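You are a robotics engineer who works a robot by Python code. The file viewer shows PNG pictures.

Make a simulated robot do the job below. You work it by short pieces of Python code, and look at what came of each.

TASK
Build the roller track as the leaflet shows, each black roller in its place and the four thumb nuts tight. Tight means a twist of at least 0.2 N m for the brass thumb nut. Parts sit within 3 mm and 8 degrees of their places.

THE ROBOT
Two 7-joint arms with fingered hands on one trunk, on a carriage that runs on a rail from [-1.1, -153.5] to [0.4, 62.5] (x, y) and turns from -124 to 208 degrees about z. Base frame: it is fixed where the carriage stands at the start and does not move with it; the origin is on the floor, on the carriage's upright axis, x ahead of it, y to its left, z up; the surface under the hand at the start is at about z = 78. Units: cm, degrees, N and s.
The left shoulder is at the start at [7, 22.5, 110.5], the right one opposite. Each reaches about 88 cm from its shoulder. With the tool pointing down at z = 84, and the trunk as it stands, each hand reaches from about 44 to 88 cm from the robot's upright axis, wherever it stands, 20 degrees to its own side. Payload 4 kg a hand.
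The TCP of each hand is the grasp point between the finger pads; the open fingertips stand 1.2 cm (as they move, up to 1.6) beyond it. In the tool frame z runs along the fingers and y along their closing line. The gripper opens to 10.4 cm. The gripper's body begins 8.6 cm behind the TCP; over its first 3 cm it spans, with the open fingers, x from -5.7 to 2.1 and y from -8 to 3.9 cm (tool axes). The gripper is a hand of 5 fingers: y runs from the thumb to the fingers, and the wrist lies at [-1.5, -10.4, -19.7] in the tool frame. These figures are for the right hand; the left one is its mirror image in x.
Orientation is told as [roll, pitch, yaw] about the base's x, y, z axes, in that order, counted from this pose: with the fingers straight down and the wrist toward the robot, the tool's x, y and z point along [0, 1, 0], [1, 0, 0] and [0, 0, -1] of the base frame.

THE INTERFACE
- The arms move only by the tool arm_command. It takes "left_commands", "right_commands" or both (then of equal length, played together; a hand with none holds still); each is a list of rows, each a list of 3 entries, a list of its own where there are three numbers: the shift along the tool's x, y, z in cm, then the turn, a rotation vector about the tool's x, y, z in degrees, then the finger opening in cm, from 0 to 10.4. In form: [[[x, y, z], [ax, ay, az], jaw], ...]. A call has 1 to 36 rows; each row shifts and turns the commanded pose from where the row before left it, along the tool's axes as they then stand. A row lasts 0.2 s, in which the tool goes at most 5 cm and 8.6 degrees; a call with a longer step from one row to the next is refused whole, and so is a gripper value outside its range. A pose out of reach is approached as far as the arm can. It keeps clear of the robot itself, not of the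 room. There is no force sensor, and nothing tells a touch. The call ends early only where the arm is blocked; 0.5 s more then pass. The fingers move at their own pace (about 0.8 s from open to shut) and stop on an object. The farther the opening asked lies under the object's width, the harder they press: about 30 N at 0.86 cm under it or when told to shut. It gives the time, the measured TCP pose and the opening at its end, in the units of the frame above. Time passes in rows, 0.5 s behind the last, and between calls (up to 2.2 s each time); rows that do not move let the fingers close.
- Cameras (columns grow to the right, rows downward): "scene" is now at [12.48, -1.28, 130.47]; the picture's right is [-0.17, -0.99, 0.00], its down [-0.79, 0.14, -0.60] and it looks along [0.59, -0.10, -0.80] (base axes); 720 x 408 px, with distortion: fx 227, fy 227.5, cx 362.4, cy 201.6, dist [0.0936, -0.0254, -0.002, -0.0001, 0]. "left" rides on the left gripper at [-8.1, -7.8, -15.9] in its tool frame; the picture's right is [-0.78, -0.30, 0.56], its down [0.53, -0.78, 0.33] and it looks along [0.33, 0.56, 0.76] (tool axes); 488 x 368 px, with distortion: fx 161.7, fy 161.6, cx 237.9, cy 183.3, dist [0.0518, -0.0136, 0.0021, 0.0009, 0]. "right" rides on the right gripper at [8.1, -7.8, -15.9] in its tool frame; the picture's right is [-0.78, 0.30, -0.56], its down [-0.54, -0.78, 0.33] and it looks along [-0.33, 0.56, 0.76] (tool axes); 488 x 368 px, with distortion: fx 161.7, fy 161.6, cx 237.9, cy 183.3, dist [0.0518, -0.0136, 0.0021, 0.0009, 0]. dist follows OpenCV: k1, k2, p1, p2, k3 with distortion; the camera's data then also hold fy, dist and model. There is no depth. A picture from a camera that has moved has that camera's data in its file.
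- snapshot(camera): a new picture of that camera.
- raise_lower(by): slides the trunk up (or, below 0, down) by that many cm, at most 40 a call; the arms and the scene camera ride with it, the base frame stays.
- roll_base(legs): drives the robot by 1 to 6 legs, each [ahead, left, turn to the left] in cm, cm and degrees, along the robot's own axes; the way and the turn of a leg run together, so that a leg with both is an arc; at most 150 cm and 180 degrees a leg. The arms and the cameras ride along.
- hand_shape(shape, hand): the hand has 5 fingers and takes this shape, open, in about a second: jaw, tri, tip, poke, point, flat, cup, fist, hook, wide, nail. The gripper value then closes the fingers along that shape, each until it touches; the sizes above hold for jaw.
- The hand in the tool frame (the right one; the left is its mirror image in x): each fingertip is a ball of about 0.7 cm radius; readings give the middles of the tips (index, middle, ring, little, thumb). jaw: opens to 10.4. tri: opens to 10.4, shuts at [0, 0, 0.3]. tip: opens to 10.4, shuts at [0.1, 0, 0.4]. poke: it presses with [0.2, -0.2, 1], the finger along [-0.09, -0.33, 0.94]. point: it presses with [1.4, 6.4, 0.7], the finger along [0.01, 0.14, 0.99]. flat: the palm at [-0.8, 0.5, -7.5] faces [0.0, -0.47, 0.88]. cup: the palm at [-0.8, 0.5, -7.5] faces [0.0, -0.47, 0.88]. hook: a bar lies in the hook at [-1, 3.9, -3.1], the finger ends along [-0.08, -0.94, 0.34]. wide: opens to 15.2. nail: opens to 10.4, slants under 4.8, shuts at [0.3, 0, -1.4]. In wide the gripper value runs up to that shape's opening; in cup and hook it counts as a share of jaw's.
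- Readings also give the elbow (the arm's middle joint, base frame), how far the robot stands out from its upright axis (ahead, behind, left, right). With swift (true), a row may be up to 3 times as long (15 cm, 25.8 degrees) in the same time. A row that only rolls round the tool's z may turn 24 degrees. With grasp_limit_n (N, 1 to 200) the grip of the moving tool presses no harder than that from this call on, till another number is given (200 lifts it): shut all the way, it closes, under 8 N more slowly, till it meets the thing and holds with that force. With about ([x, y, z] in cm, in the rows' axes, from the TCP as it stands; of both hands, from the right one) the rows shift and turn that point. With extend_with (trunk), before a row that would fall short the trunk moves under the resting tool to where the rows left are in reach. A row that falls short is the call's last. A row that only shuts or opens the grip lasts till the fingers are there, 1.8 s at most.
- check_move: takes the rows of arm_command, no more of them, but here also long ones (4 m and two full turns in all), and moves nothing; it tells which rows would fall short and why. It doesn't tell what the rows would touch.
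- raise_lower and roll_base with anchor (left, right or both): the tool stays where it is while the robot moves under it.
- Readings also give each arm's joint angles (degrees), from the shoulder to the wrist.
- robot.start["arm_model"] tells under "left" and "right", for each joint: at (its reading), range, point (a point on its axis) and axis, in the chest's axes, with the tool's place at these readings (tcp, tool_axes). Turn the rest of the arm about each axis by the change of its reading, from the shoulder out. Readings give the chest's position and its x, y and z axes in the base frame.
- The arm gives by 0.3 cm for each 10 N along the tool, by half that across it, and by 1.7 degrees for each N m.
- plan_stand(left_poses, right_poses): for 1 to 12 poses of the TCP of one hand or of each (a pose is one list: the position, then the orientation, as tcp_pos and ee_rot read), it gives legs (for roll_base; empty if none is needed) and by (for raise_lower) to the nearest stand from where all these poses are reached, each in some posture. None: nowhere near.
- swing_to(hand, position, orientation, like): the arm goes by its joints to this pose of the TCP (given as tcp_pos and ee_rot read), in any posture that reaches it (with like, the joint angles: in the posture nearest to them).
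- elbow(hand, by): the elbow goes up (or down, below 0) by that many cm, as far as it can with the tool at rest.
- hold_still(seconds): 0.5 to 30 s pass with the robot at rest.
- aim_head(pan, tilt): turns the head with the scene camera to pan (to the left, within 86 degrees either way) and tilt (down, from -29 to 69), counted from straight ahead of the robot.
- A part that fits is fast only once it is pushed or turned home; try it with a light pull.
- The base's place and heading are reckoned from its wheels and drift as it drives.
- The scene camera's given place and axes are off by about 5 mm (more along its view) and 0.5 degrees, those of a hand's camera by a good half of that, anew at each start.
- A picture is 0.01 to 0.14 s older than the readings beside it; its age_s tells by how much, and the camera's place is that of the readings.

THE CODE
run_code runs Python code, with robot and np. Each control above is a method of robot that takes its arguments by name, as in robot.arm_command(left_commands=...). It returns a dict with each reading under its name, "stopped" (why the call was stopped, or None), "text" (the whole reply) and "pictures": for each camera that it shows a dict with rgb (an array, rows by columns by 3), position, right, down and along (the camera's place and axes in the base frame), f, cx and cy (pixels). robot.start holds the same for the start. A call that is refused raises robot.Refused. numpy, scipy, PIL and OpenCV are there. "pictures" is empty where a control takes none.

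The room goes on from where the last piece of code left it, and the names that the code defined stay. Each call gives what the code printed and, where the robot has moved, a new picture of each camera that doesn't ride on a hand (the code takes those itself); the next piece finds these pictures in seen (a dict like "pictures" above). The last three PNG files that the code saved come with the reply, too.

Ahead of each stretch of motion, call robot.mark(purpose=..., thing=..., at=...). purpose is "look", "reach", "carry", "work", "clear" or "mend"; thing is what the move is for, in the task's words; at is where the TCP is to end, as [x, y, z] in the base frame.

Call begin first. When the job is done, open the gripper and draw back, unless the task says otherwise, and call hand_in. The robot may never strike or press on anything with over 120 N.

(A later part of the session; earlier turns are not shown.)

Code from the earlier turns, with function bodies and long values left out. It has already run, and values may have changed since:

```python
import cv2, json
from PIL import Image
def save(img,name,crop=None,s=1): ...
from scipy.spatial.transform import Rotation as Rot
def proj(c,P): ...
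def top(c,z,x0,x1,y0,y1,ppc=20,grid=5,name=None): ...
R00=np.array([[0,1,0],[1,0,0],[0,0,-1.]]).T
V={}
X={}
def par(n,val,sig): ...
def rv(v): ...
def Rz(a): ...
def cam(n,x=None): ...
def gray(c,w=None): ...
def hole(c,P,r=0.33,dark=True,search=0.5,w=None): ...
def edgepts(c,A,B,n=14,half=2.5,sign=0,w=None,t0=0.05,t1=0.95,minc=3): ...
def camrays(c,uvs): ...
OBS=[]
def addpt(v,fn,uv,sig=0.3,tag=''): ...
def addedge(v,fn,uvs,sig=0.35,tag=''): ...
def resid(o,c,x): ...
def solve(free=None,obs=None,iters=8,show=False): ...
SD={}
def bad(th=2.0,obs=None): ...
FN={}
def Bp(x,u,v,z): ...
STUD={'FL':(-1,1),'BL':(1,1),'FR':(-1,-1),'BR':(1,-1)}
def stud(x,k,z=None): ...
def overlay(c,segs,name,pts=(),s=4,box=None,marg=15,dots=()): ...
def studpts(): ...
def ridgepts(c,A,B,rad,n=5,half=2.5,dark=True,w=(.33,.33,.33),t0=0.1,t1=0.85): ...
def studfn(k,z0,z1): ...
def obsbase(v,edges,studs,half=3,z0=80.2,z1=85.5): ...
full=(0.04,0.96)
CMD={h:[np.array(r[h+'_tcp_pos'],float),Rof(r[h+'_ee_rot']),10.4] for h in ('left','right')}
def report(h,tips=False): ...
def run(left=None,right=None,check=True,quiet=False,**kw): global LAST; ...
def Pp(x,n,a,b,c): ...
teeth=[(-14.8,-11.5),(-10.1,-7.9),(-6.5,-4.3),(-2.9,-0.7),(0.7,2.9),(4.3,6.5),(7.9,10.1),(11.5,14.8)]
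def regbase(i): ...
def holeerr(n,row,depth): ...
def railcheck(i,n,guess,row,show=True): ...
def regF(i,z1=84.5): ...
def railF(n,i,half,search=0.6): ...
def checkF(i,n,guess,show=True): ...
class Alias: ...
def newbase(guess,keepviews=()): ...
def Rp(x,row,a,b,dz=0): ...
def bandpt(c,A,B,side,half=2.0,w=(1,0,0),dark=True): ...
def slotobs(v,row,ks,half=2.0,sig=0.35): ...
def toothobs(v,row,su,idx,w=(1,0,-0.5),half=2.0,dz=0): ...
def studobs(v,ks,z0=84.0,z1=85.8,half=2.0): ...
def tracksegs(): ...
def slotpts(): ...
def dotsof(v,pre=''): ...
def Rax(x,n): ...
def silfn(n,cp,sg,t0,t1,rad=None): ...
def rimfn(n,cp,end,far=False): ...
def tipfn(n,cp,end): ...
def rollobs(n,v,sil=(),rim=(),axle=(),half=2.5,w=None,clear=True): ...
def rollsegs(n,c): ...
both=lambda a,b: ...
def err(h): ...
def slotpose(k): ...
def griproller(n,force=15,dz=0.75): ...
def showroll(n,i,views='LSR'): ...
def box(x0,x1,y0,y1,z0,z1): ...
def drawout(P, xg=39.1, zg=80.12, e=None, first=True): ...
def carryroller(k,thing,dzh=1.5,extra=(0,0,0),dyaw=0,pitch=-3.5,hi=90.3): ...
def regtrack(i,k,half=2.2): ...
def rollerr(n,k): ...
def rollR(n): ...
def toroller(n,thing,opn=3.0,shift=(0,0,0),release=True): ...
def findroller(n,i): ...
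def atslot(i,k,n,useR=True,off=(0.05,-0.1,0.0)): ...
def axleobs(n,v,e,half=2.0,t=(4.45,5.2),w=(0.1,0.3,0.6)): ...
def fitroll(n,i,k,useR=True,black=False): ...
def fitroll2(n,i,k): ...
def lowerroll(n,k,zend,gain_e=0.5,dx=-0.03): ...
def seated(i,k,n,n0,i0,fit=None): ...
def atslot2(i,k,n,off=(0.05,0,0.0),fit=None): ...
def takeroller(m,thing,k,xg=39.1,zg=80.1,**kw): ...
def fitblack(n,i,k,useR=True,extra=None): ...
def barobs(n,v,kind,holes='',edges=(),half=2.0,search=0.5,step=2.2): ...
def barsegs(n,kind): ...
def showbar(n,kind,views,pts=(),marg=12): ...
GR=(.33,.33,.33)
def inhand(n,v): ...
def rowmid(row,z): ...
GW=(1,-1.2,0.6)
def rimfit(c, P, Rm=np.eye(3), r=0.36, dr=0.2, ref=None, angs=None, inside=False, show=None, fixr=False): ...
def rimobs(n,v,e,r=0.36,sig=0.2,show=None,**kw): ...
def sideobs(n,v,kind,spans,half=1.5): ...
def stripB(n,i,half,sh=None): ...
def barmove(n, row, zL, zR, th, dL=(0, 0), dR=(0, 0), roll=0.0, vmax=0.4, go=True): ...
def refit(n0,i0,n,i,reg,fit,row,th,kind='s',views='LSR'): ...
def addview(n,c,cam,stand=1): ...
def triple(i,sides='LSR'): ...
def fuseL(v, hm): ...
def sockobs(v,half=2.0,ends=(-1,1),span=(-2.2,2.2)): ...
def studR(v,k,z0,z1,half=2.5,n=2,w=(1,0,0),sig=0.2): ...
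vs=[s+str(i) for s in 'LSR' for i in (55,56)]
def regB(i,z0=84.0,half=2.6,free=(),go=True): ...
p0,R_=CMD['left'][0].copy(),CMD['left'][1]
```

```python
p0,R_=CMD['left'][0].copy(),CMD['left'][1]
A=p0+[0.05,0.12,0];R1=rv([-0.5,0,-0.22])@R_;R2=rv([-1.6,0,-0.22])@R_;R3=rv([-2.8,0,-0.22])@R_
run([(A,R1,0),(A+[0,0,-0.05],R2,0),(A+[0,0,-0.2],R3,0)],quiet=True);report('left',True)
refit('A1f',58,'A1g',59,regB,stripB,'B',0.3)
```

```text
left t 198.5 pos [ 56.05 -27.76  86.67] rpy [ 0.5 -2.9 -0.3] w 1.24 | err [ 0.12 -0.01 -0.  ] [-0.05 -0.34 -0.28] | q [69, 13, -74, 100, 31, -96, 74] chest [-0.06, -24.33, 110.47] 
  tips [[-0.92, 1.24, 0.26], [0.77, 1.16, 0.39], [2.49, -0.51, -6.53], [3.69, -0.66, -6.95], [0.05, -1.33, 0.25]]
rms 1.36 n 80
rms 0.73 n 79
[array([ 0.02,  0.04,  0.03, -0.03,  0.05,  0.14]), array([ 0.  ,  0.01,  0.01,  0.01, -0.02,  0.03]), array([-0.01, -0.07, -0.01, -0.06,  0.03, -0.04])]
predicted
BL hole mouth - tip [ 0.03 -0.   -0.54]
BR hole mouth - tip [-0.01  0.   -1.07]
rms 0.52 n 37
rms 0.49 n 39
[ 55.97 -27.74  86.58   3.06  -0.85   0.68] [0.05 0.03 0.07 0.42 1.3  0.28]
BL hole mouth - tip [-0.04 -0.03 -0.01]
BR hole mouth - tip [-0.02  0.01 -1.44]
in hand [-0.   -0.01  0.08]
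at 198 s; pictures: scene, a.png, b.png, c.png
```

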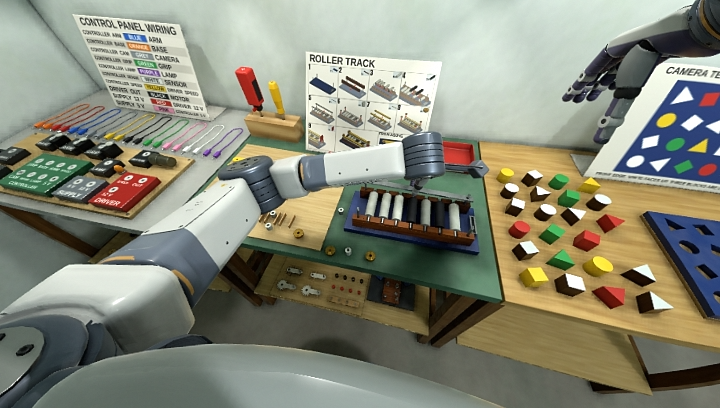

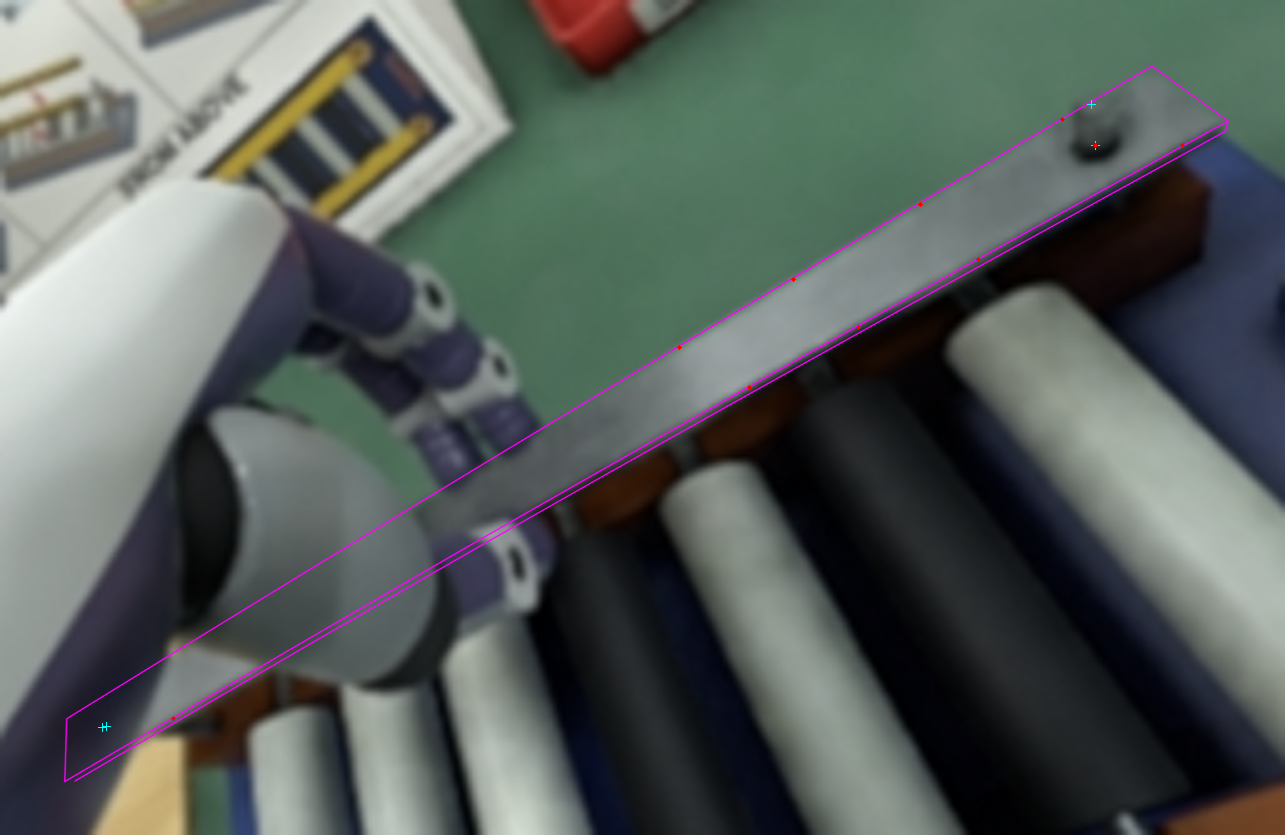

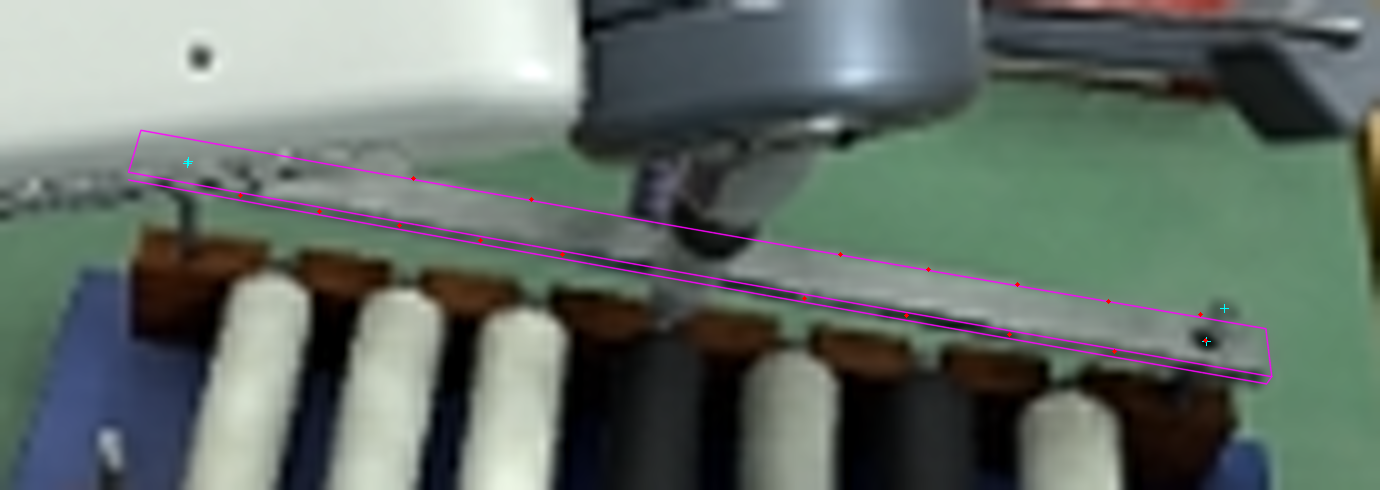

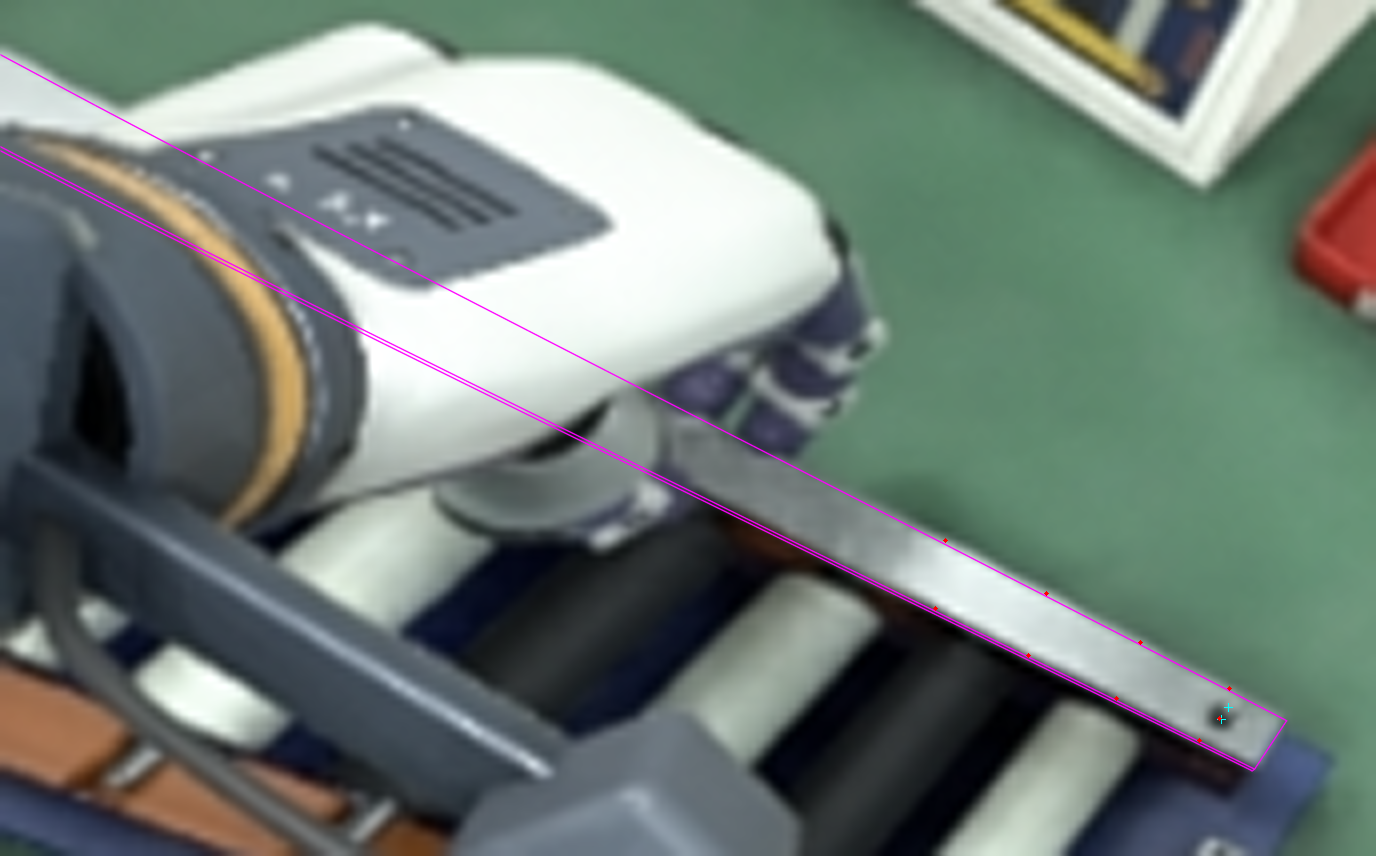

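```python
def swing(piv,deg,dz=0,dy=0,n=3,droll=0):
    p0,R_=CMD['left'][0].copy(),CMD['left'][1];ps=[]
    for t in np.linspace(0,1,n+1)[1:]:
        Q=Rz(deg*t);ps.append((piv+Q@(p0-piv)+[0,dy*t,dz*t],rv([droll*t,0,0])@Q@R_,0))
    return ps
run(swing(stud(X,'BR'),-0.45,dz=-0.1,dy=0.03,n=4),quiet=True);report('left',True)
refit('A1g',59,'A1h',60,regB,stripB,'B',0.3,views='LS')
```

```text
left t 199.3 pos [ 56.09 -27.79  86.54] rpy [ 0.5 -2.9 -0.5] w 1.24 | err [ 0.05 -0.08 -0.03] [-0.05 -0.34 -0.03] | q [69, 13, -74, 100, 31, -95, 74] chest [-0.07, -24.37, 110.47] 
  tips [[-0.92, 1.24, 0.26], [0.77, 1.16, 0.39], [2.49, -0.51, -6.53], [3.69, -0.66, -6.95], [0.05, -1.33, 0.25]]
rms 0.73 n 78
rms 0.82 n 80
S60 B_BR [-0.1  1. ]
[array([ 0.11,  0.07, -0.06, -0.02, -0.01,  0.22]), array([-0.  ,  0.  ,  0.01,  0.  , -0.02,  0.03]), array([-0.01, -0.07, -0.01, -0.05,  0.02, -0.05])]
predicted
BL hole mouth - tip [ 0.1   0.01 -0.05]
BR hole mouth - tip [ 0.08  0.05 -1.49]
rms 0.49 n 39
rms 0.49 n 39
[ 56.02 -27.75  86.55   2.99  -0.85   0.64] [0.05 0.03 0.07 0.42 1.3  0.28]
BL hole mouth - tip [ 0.02 -0.03 -0.04]
BR hole mouth - tip [ 0.03  0.   -1.45]
in hand [-0.04 -0.08  0.05]
at 199 s; pictures: scene, a.png, b.png
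```

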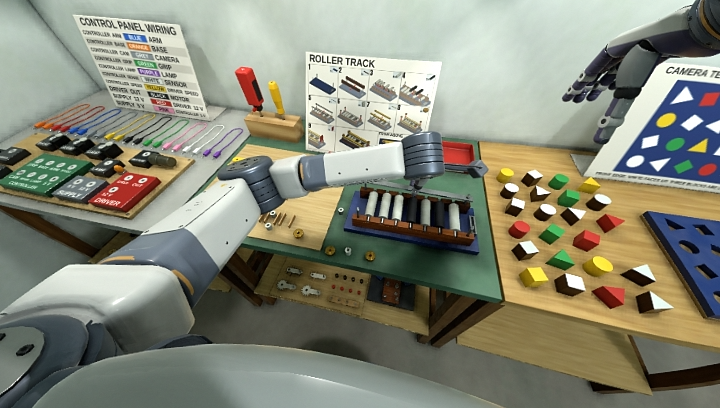

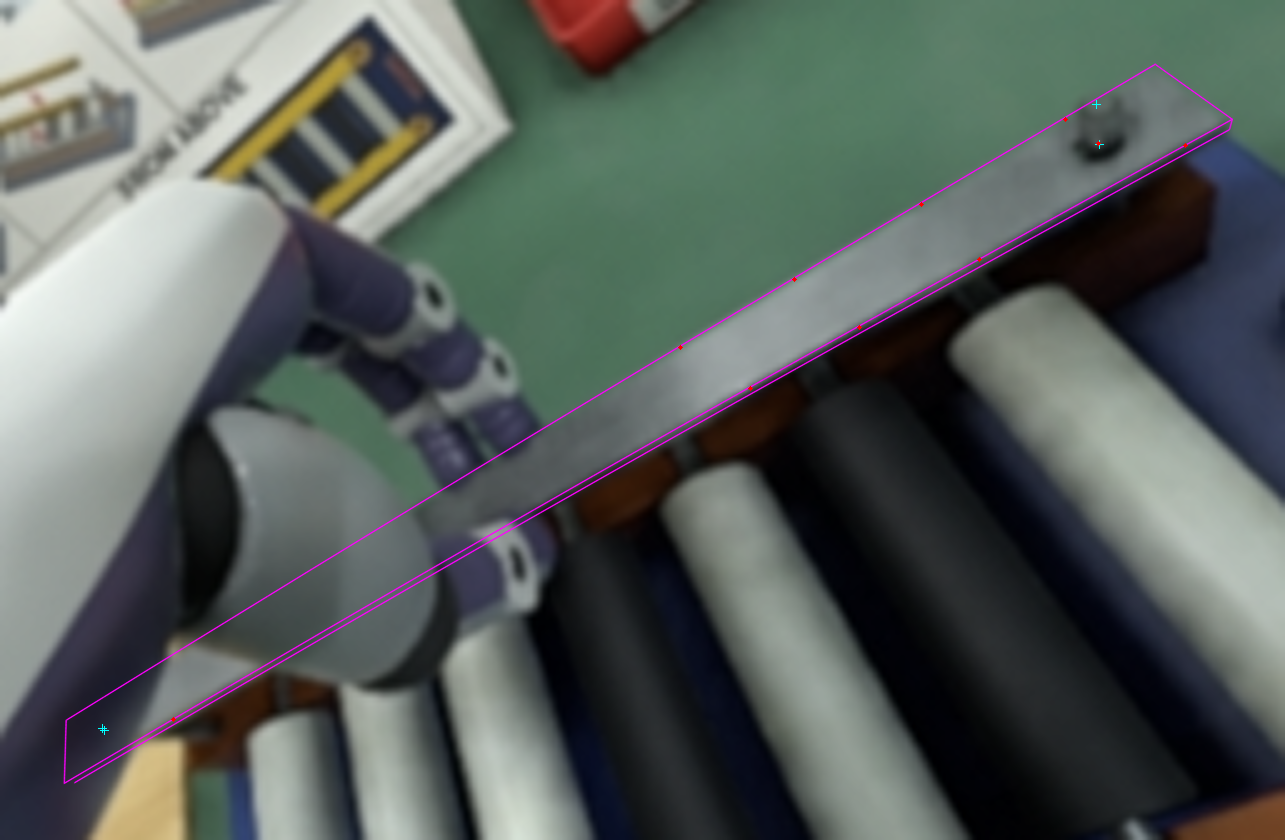

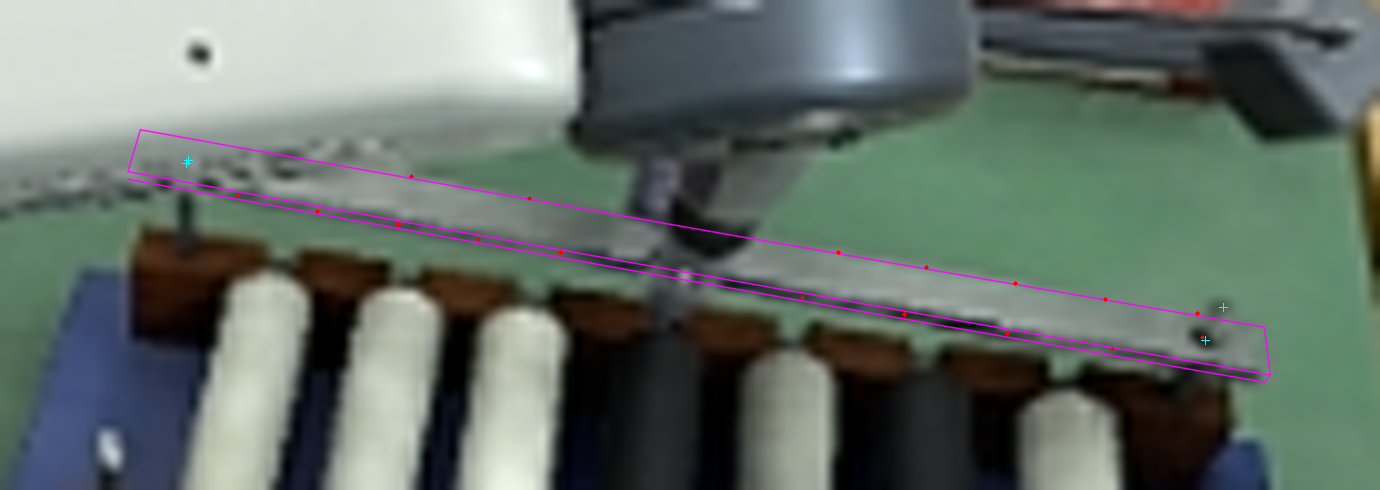

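```python
p0,R_=CMD['left'][0].copy(),CMD['left'][1]
ps=[(p0+np.array([-0.04,0.03,0.55])*t,rv([-2.2*t,0,0.1*t])@R_,0) for t in (0.3,0.65,1.0)]
run(ps,quiet=True);report('left',True)
refit('A1h',60,'A1i',61,regB,stripB,'B',0.3,views='LS')
```

```text
left t 200.2 pos [ 56.05 -27.79  87.14] rpy [-1.9 -2.6 -0.4] w 1.24 | err [ 0.05 -0.11  0.02] [-0.24 -0.03 -0.13] | q [68, 14, -72, 101, 32, -94, 74] chest [-0.07, -24.36, 110.47] 
  tips [[-0.92, 1.24, 0.26], [0.77, 1.16, 0.39], [2.49, -0.51, -6.53], [3.69, -0.66, -6.95], [0.04, -1.35, 0.35]]
rms 0.93 n 78
rms 0.89 n 79
L61 B_BR [-1.1]
[array([ 0.03,  0.01, -0.05,  0.01,  0.03,  0.23]), array([-0.  ,  0.  ,  0.01,  0.01, -0.02,  0.02]), array([-0.01, -0.07, -0.01, -0.05,  0.03, -0.04])]
predicted
BL hole mouth - tip [-0.02 -0.05 -0.17]
BR hole mouth - tip [-0.02 -0.05 -0.47]
rms 0.81 n 39
rms 0.78 n 39
[ 56.04 -27.7   87.01   1.41  -0.51   0.53] [0.05 0.03 0.07 0.42 1.3  0.28]
S61 A1i_hR [0.6 0.6]
BL hole mouth - tip [0.06 0.02 0.04]
BR hole mouth - tip [ 0.01  0.03 -0.62]
in hand [ 0.02 -0.02  0.03]
at 200 s; pictures: scene, a.png, b.png
```

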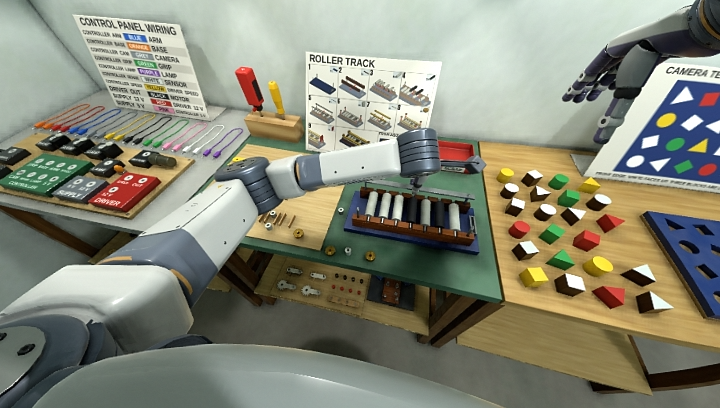

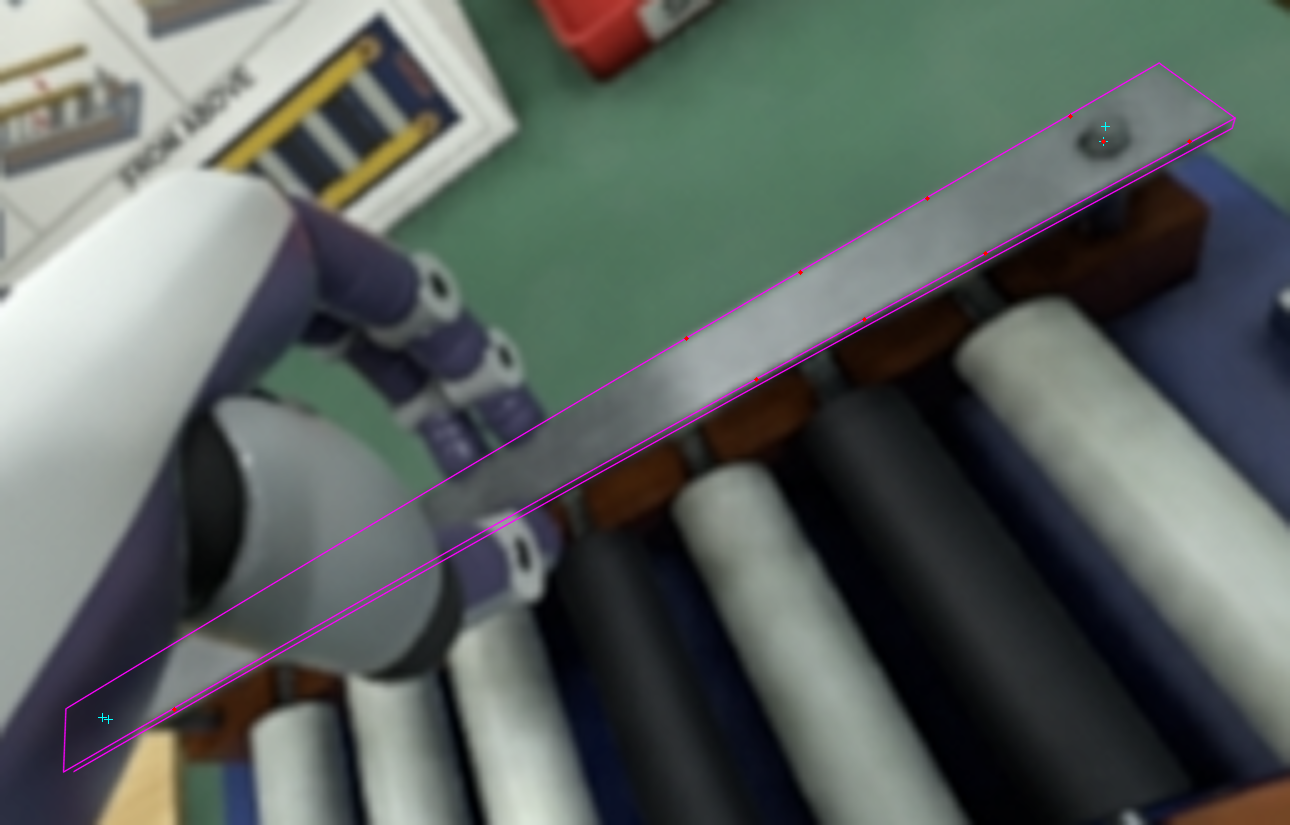

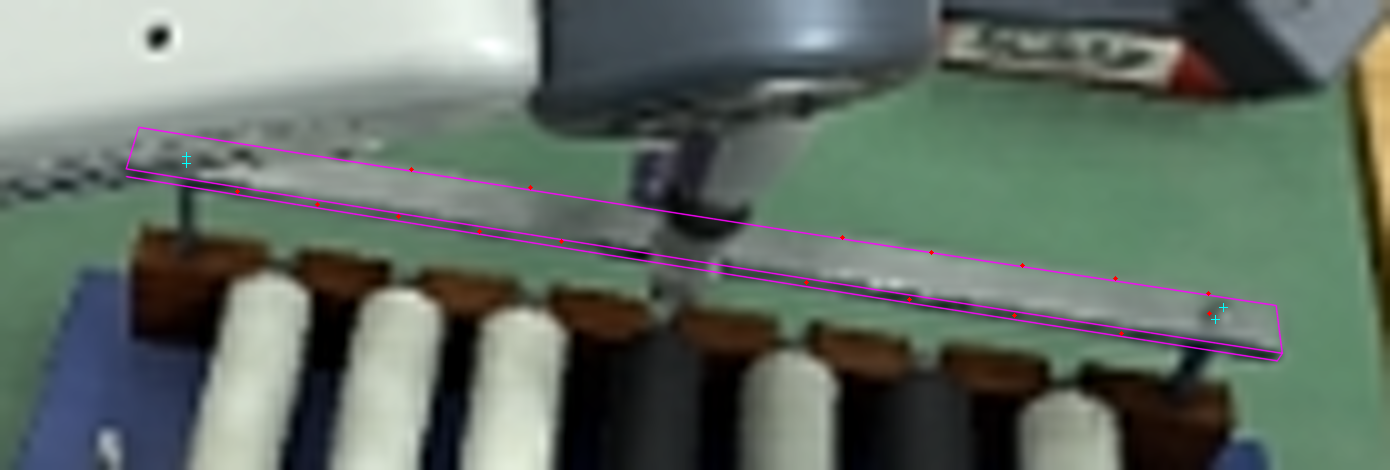

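```python
n='A1i'
ims=[]
for v in ('L61','S61','R61'):
    c=cam(v);uv=proj(c,stud(X,'BL',86.5));print(v,uv)
    box=[int(max(0,uv[0]-22)),int(uv[1]-22),int(max(0,uv[0]-22))+50,int(uv[1]+22)]
    ims.append(overlay(c,barsegs(n,'s')+[(stud(X,'BL',83.5),stud(X,'BL',87.15))],None,[Pp(X,n,0,13.48,0)],s=10,box=box))
    ims.append(cv2.resize(c['rgb'][box[1]:box[3],box[0]:box[2]],None,fx=10,fy=10,interpolation=cv2.INTER_CUBIC))
Image.fromarray(np.vstack([np.hstack(ims[0::2]),np.hstack(ims[1::2])])).save('a.png')
for i in range(55,62):
    out=[]
    for s in 'LS':
        v=s+str(i);c=cam(v);A,B=stud(X,'BL',83.9),stud(X,'BL',85.5)
        pts=ridgepts(c,A,B,0.27,n=3,half=2,w=(1,0,0),t0=0,t1=1)
        out.append(np.round(resid((v,'e',studfn('BL',83.9,85.5),(pts,camrays(V[v]['c'],pts)),1,''),c,X),2) if len(pts) else None)
    print(i,out)
save(V['R61']['c']['rgb'],'b.png',crop=[0,60,200,280],s=5)
```

```text
L61 [165.47 262.46]
S61 [365.16 181.5 ]
R61 [ -3.66 126.47]
55 [array([0.97, 0.36, 0.04]), array([0.25, 0.15, 0.04])]
56 [array([0.19, 0.06, 0.03]), array([0.35, 0.15, 0.04])]
57 [array([0.18, 0.24, 0.12]), array([0.25, 0.15, 0.04])]
58 [array([0.42, 0.3 , 0.07]), array([0.05, 0.15, 0.04])]
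59 [array([ 0.75, -0.05, -0.18]), array([0.05, 0.15, 0.04])]
60 [array([ 1.4 ,  0.32, -0.1 ]), array([0.35, 0.05, 0.04])]
61 [array([ 1.11,  0.31, -0.2 ]), array([0.55, 0.15, 0.04])]
at 200 s; pictures: a.png, b.png
```

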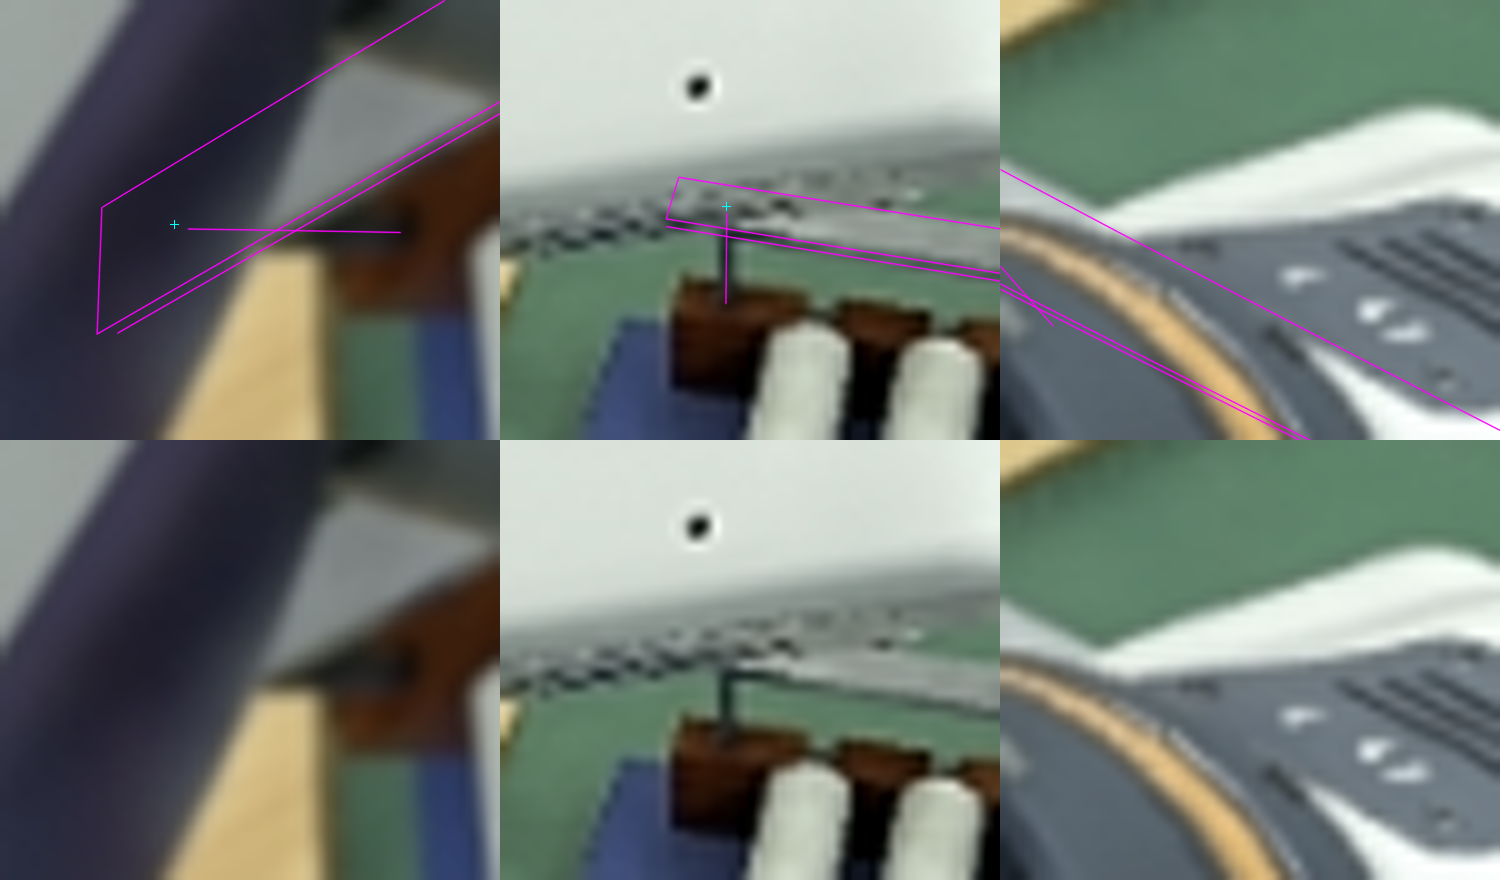

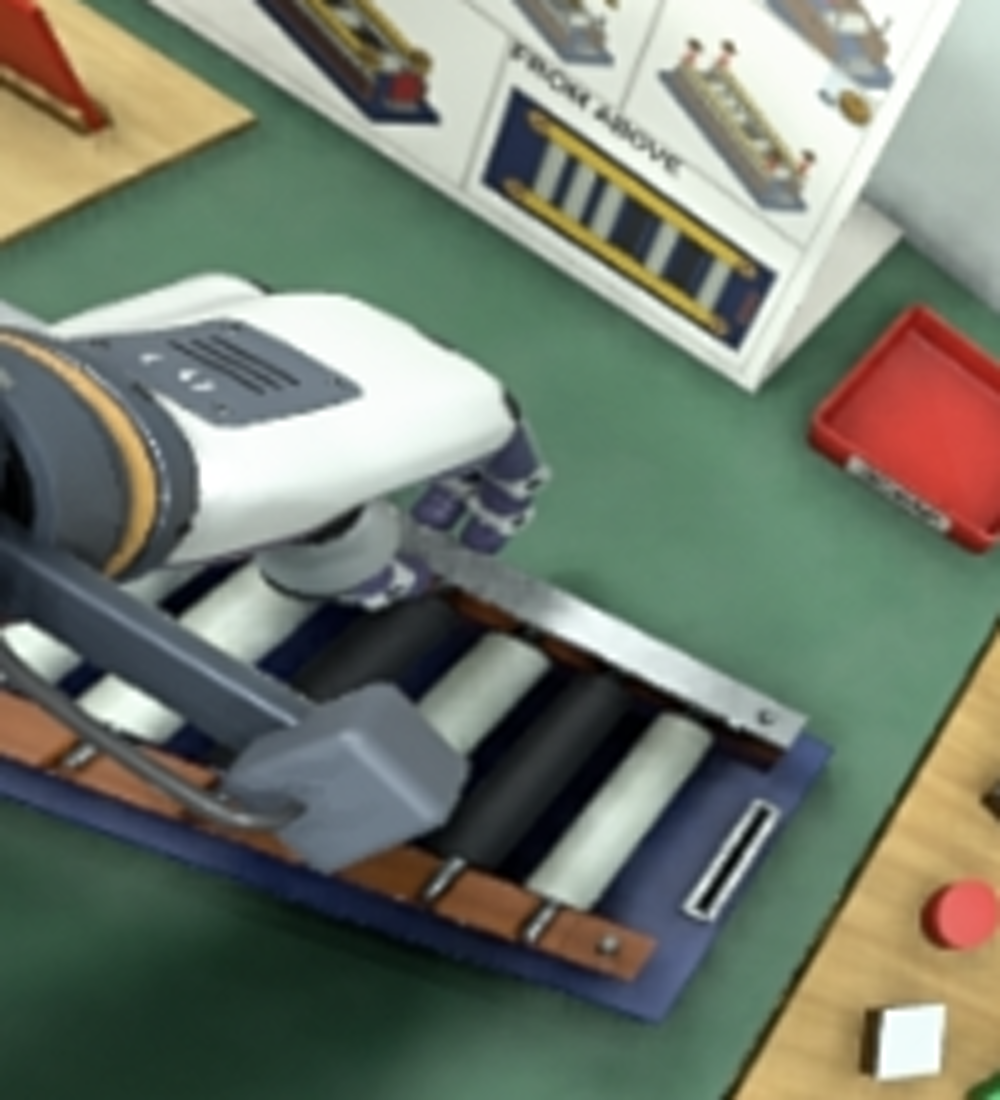

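```python
def regR(v):
    obsbase(v,dict(front=(0.3,0.96),right=(0.02,0.25)),[],2);toothobs(v,-1,1,range(0,5),half=2);sockobs(v,1.5)
    fn=lambda x:stud(x,'FR',87.15);addpt(v,fn,hole(cam(v),fn(X),r=0.25,dark=False,search=0.4,w=(0,.3,.7)),0.3,'B_FRtip')
    solve(free=['v_'+v],obs=[o for o in OBS if o[0]==v and o[5][:2]=='B_'])
def eres(v,fn,n=1,half=2,w=GR):
    c=cam(v);pts=edgepts(c,*fn(X),n=n,half=half,w=w,t0=0,t1=1)
    return np.round(resid((v,'e',fn,(pts,camrays(V[v]['c'],pts)),1,''),c,X),2) if len(pts) else None
for v in ('R53','R54'):
    regR(v);print(v,X['v_'+v],[eres(v,(lambda a,b:lambda x:(Rp(x,1,0.8,a),Rp(x,1,0.8,b)))(a,b),w=(1,-1,0)) for a,b in teeth[:7]+[(11.6,12.6)]])
for n,i in (('A1c',55),('A1d',56),('A1e',57),('A1f',58),('A1g',59),('A1h',60),('A1i',61)):
    v='R%d'%i;f=lambda a,b,dx=0:(lambda x:(Pp(x,n,0.82+dx,a,0),Pp(x,n,0.82+dx,b,0)))
    c=cam(v);print(i,proj(c,Pp(X,n,0.82,11.0,0)),proj(c,Pp(X,n,0.92,11.0,0)),[eres(v,f(a,b),half=1.5,w=(1,0,0)) for a,b in ((-14,-12),(-11,-8),(-7,-5),(9.8,10.8),(10.8,11.6))],eres(v,f(10.0,11.0,0.1),half=1.5,w=(1,0,0)))
overlay(cam('R54'),tracksegs()+[(stud(X,k,83.5),stud(X,k,87.15)) for k in STUD],'a.png',[],s=7,box=[0,110,180,270]);
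```

```text
rms 0.57 n 24
R53 [-0.    0.03  0.01  0.04  0.03  0.03] [array([0.75]), array([0.87]), array([0.83]), array([0.89]), array([0.94]), array([0.88]), array([1.04]), array([1.11])]
rms 0.54 n 24
R54 [0.   0.02 0.01 0.04 0.02 0.04] [array([0.78]), array([0.84]), array([0.88]), array([0.85]), array([0.94]), array([0.92]), array([0.97]), array([1.08])]
55 [ 13.19 125.99] [ 13.81 125.64] [array([0.21]), array([0.22]), array([0.26]), array([-1.01]), array([-0.46])] None
56 [ 14.76 126.03] [ 15.38 125.68] [array([0.21]), array([0.27]), array([0.28]), array([-1.04]), array([-0.13])] None
57 [ 16.72 129.8 ] [ 17.31 129.44] [array([0.16]), array([0.25]), array([0.3]), array([-0.98]), None] None
58 [ 17.1  130.74] [ 17.69 130.38] [array([0.22]), array([0.24]), array([0.31]), array([-0.3]), array([0.46])] [0.05]
59 [ 17.53 130.9 ] [ 18.12 130.54] [array([0.27]), array([0.39]), array([0.38]), array([0.27]), array([1.05])] [-0.26]
60 [ 17.79 130.64] [ 18.38 130.28] [array([0.2]), array([0.31]), array([0.42]), array([0.4]), None] None
61 [ 17.33 129.85] [ 17.92 129.5 ] [array([0.35]), array([0.42]), array([0.5]), array([-0.78]), None] [-1.21]
at 200 s; pictures: a.png
```

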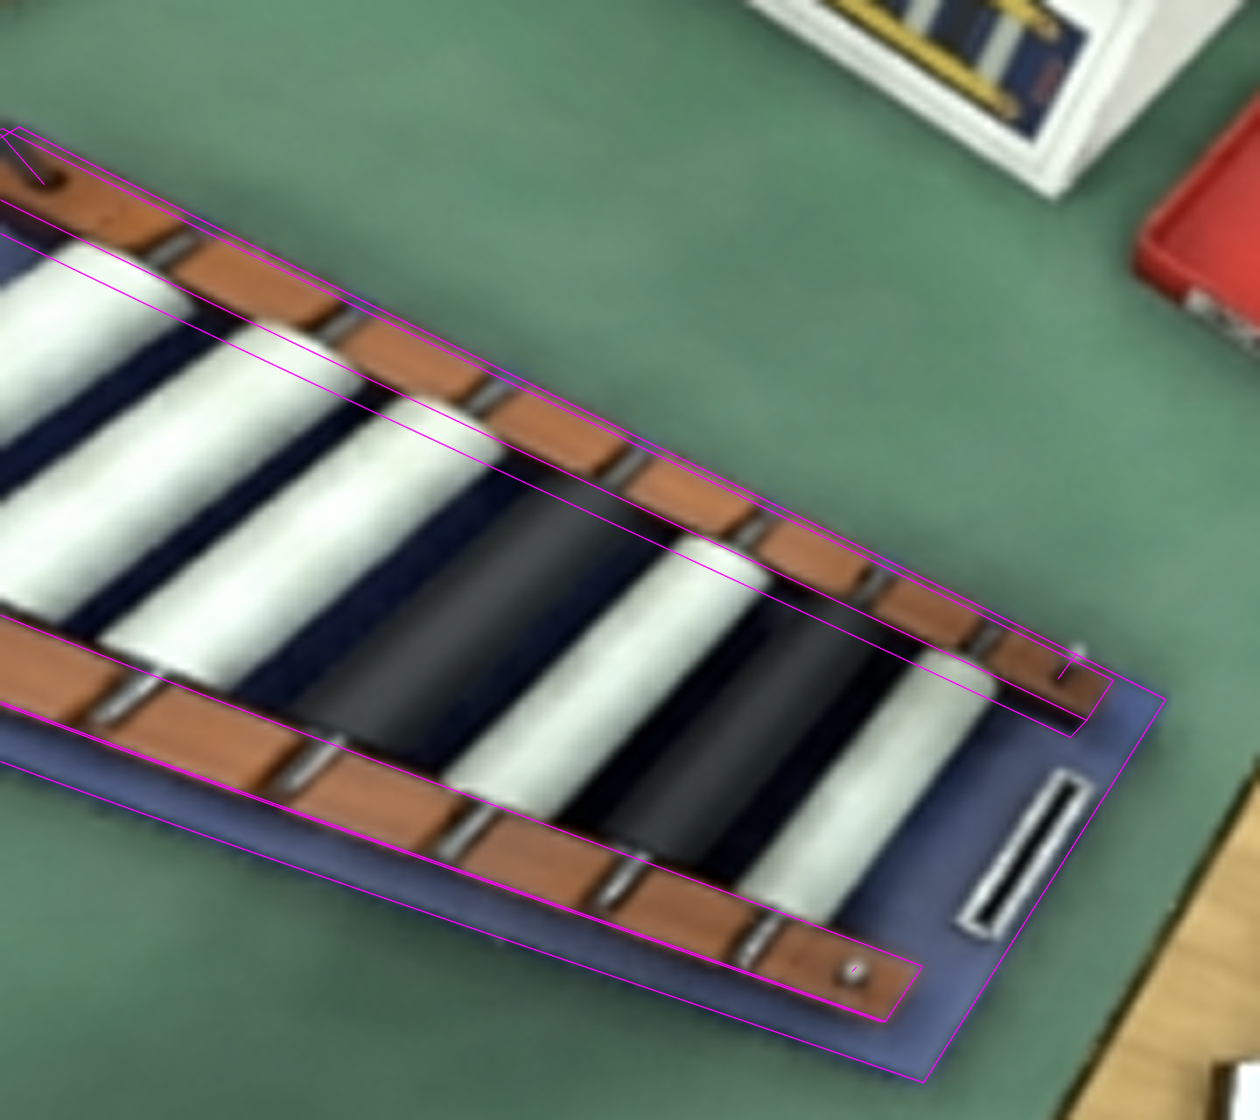

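```python
def prof(c,P,d,al,lo,hi,L,w=GR):
    # profile along d (from lo to hi), averaged along al over +-L
    ss=np.arange(lo,hi,0.01);tt=np.linspace(-L,L,15)
    Q=np.array(P)+ss[:,None,None]*np.array(d)+tt[None,:,None]*np.array(al);uv=proj(c,Q).astype(np.float32)
    return ss,cv2.remap(gray(c,w),uv[...,0],uv[...,1],cv2.INTER_CUBIC,borderMode=cv2.BORDER_REPLICATE).mean(1)
def edgeat(ss,pr,sign=0):
    g=np.gradient(cv2.GaussianBlur(pr.reshape(1,-1).astype(np.float64),(0,0),5).ravel());g=np.abs(g) if sign==0 else g*sign
    return round(float(ss[np.argmax(g)]),2)
Q=Rz(X['base'][2]);ex,ey=Q[:,0],Q[:,1]
for n,i in (('A1c',55),('A1d',56),('A1e',57),('A1f',58),('A1g',59),('A1h',60),('A1i',61)):
    c=cam('R%d'%i);out=[]
    for y in (11.9,11.3,-6,-12):
        z=Pp(X,n,0,y,0)[2];P=Bp(X,X['W'][0]/2,y,z);out.append((edgeat(*prof(c,P,ex,ey,0.3,1.4,0.25,(1,0,0)),-1),round(float((Pp(X,n,0.82,y,0)-P)@ex),2)))
    print(i,out)
for v in ('R53','R54'):
    c=cam(v)
    print(v,'rail far',[edgeat(*prof(c,Bp(X,X['W'][0]/2,y,83.54),ex,ey,0.3,1.4,0.25,(1,0,0)),-1) for y in (12.6,11.9,9,-5.4,-12.2)],'near',[edgeat(*prof(c,Bp(X,X['W'][0]/2,y,83.54),ex,ey,-1.4,-0.3,0.25,(1,0,0)),1) for y in (13.5,12.6,-12.8,-14)])
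a=top(cam('R54'),83.54,54,58,-18,-12,ppc=100,grid=1);b=top(cam('R61'),87.35,54,58,-18,-12,ppc=100,grid=1)
Image.fromarray(np.hstack([a,b])).save('a.png');print(stud(X,'BL'),stud(X,'BR'))
```

```text
55 [(0.33, 0.79), (0.4, 0.78), (0.58, 0.54), (0.51, 0.46)]
56 [(1.06, 0.95), (0.52, 0.95), (0.92, 0.87), (0.88, 0.84)]
57 [(0.86, 0.77), (0.84, 0.77), (0.85, 0.79), (0.82, 0.8)]
58 [(0.79, 0.72), (0.8, 0.72), (0.85, 0.77), (0.86, 0.79)]
59 [(0.9, 0.77), (0.9, 0.77), (0.9, 0.79), (0.86, 0.8)]
60 [(1.02, 0.83), (0.98, 0.83), (0.93, 0.84), (0.93, 0.84)]
61 [(0.37, 0.87), (0.46, 0.87), (0.94, 0.84), (0.93, 0.83)]
R53 rail far [0.91, 0.89, 0.91, 0.85, 0.81] near [-0.69, -0.68, -0.73, -0.75]
R54 rail far [0.91, 0.88, 0.89, 0.86, 0.81] near [-0.7, -0.68, -0.74, -0.75]
[ 55.85 -14.24  87.  ] [ 56.15 -41.19  87.  ]
at 200 s; pictures: a.png
```

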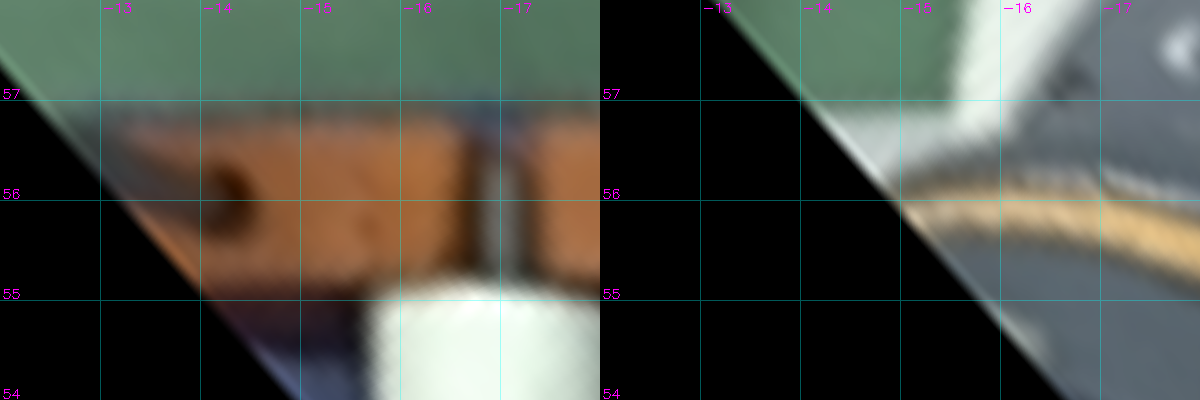

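```python
p0,R_=CMD['left'][0].copy(),CMD['left'][1]
ps=[(p0+np.array(d),rv(r)@R_,0) for d,r in (([-0.06,0,0],[-0.5,0,0.15]),([-0.06,0,-0.08],[-1.2,0,0.15]),([-0.05,0,-0.22],[-1.8,0,0.12]),([-0.05,0,-0.35],[-2.2,0,0.12]))]
run(ps,quiet=True);report('left',True)
refit('A1i',61,'A1j',62,regB,stripB,'B',0.3,views='LS')
```

```text
left t 201.5 pos [ 55.99 -27.76  86.73] rpy [-4.  -2.7 -0.2] w 1.24 | err [ 0.04 -0.08 -0.04] [-0.14 -0.12 -0.15] | q [67, 16, -72, 102, 32, -92, 76] chest [-0.08, -24.34, 110.61] 
  tips [[-0.92, 1.24, 0.26], [0.77, 1.16, 0.39], [2.49, -0.51, -6.53], [3.69, -0.66, -6.95], [0.04, -1.35, 0.35]]
rms 0.66 n 78
rms 0.68 n 80
[array([-0.03,  0.1 , -0.21, -0.  ,  0.05,  0.18]), array([ 0.01, -0.  , -0.  ,  0.04, -0.01, -0.03]), array([-0.01, -0.07,  0.  , -0.05,  0.02, -0.03])]
predicted
BL hole mouth - tip [-0.04  0.1  -0.74]
BR hole mouth - tip [-0.06  0.1  -0.41]
rms 2.18 n 26
rms 2.08 n 24
[ 56.23 -27.68  86.45  -2.13  -1.03  -0.19] [0.09 0.04 0.12 0.68 1.74 0.46]
L62 A1j_rimR [-0.4 -0.3]
S62 A1j_hR [ 0.6 -1.4]
S62 A1j_e10 [1.1 0.9]
S62 A1j_e10 [-0.8 -1.2]
S62 A1j_side [0.7 0.4]
S62 A1j_side [-0.7 -1. ]
R62 A1j_hR [0.2 1. ]
BL hole mouth - tip [ 0.43  0.01 -1.35]
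BR hole mouth - tip [ 0.03  0.03 -0.34]
in hand [-0.03  0.25  0.32]
at 201 s; pictures: scene, a.png, b.png
```

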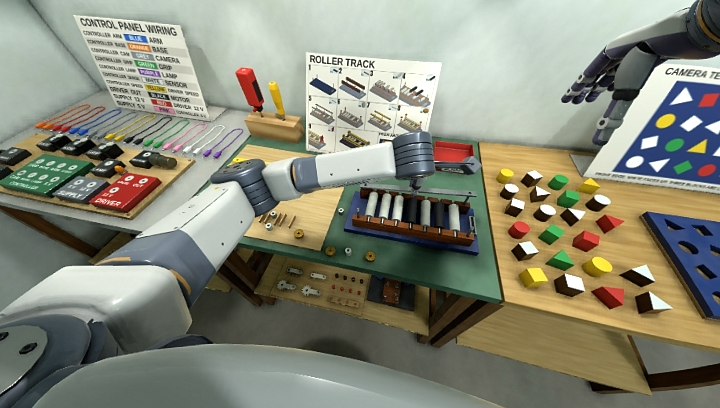

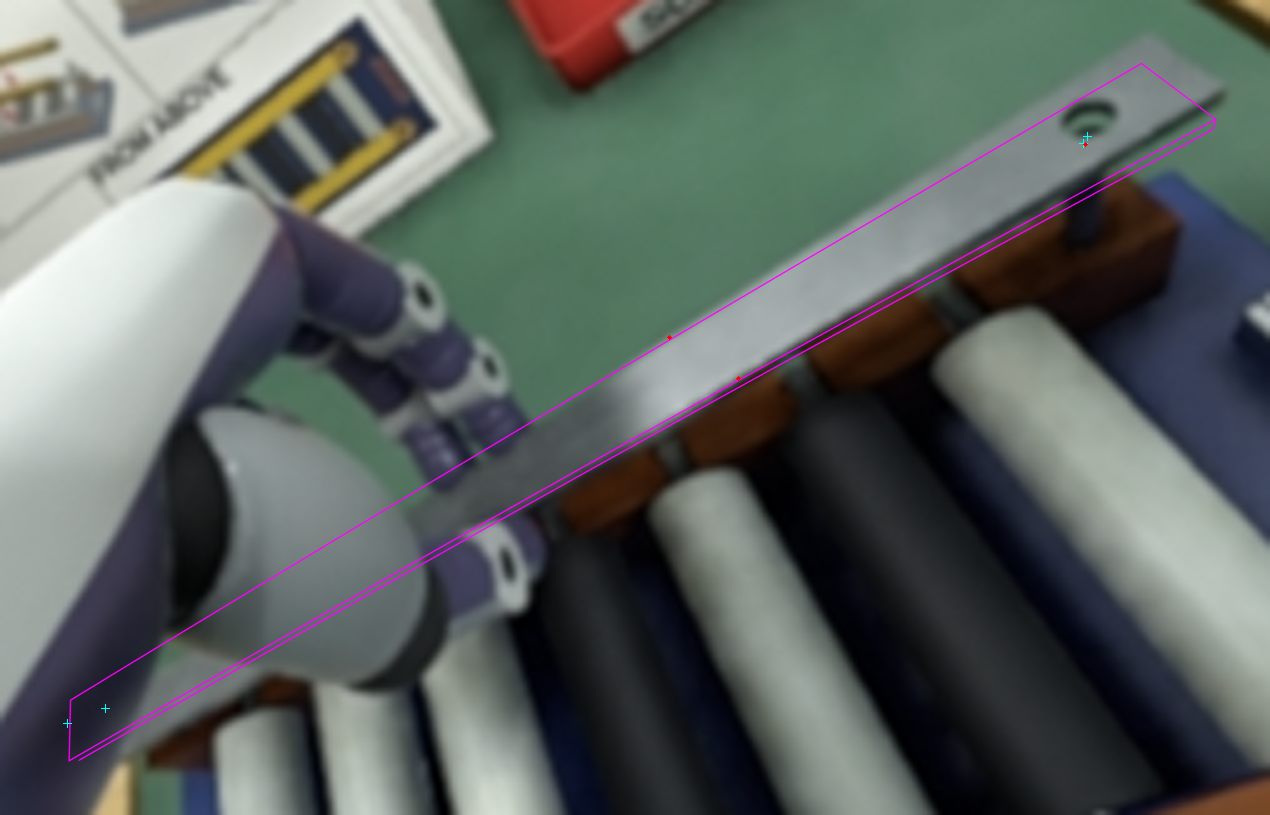

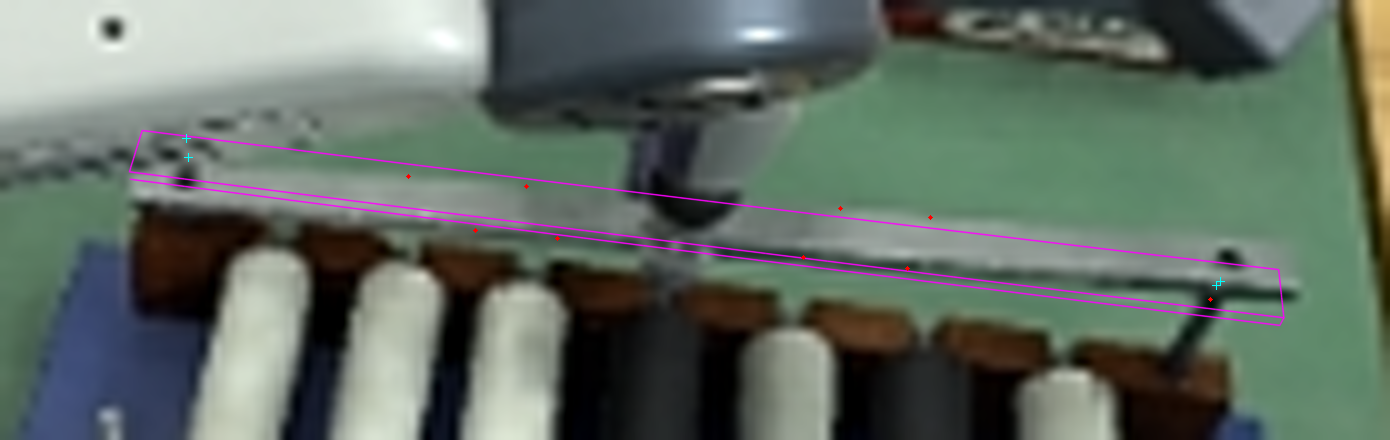

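```python
n='A1j'
par(n,[56.0,-27.72,86.68,-5.0,-0.5,0.6],[.3,.3,.2,2,2,2])
def stripB2(n,i,half,sh=None):
    barobs(n,'L%d'%i,'s','',[(1,0,-14.8,-4,GW),(-1,0,-14.8,-13.8,GR),(-1,0,-12,-5,GR),(-1,0,9.5,12,GR)],half);rimobs(n,'L%d'%i,'R',show=sh)
    barobs(n,'S%d'%i,'s','LR',[(1,0,-14.5,-3,GW),(1,0,2.5,9,GW)],min(half,1.6));sideobs(n,'S%d'%i,'s',[(-12.5,-2),(2,6)])
    barobs(n,'R%d'%i,'s','R',[(1,0,-14.5,-4,(1,0,0)),(-1,0,-14.5,-5,GR)],min(half,2))
for half in (2.5,2,1.5):
    stripB2(n,62,half);solve(free=[n],obs=[o for o in OBS if o[5].startswith(n+'_')])
print(X[n],SD[n]);bad(1.5,obs=[o for o in OBS if o[5].startswith(n+'_')]);holeerr(n,'B',0.3);print('in hand',inhand(n,'L62')[0])
showbar(n,'s',['L62','S62','R62'],[stud(X,'B'+k,87.15) for k in 'LR'])
```

```text
rms 0.75 n 37
rms 0.71 n 37
rms 0.7 n 37
[ 55.86 -27.65  86.75  -4.96  -0.74   0.77] [0.06 0.03 0.08 0.45 1.29 0.31]
BL hole mouth - tip [-0.16 -0.02 -1.71]
BR hole mouth - tip [-0.11  0.09  0.62]
in hand [-0.03 -0.1  -0.  ]
at 201 s; pictures: a.png, b.png, c.png
```

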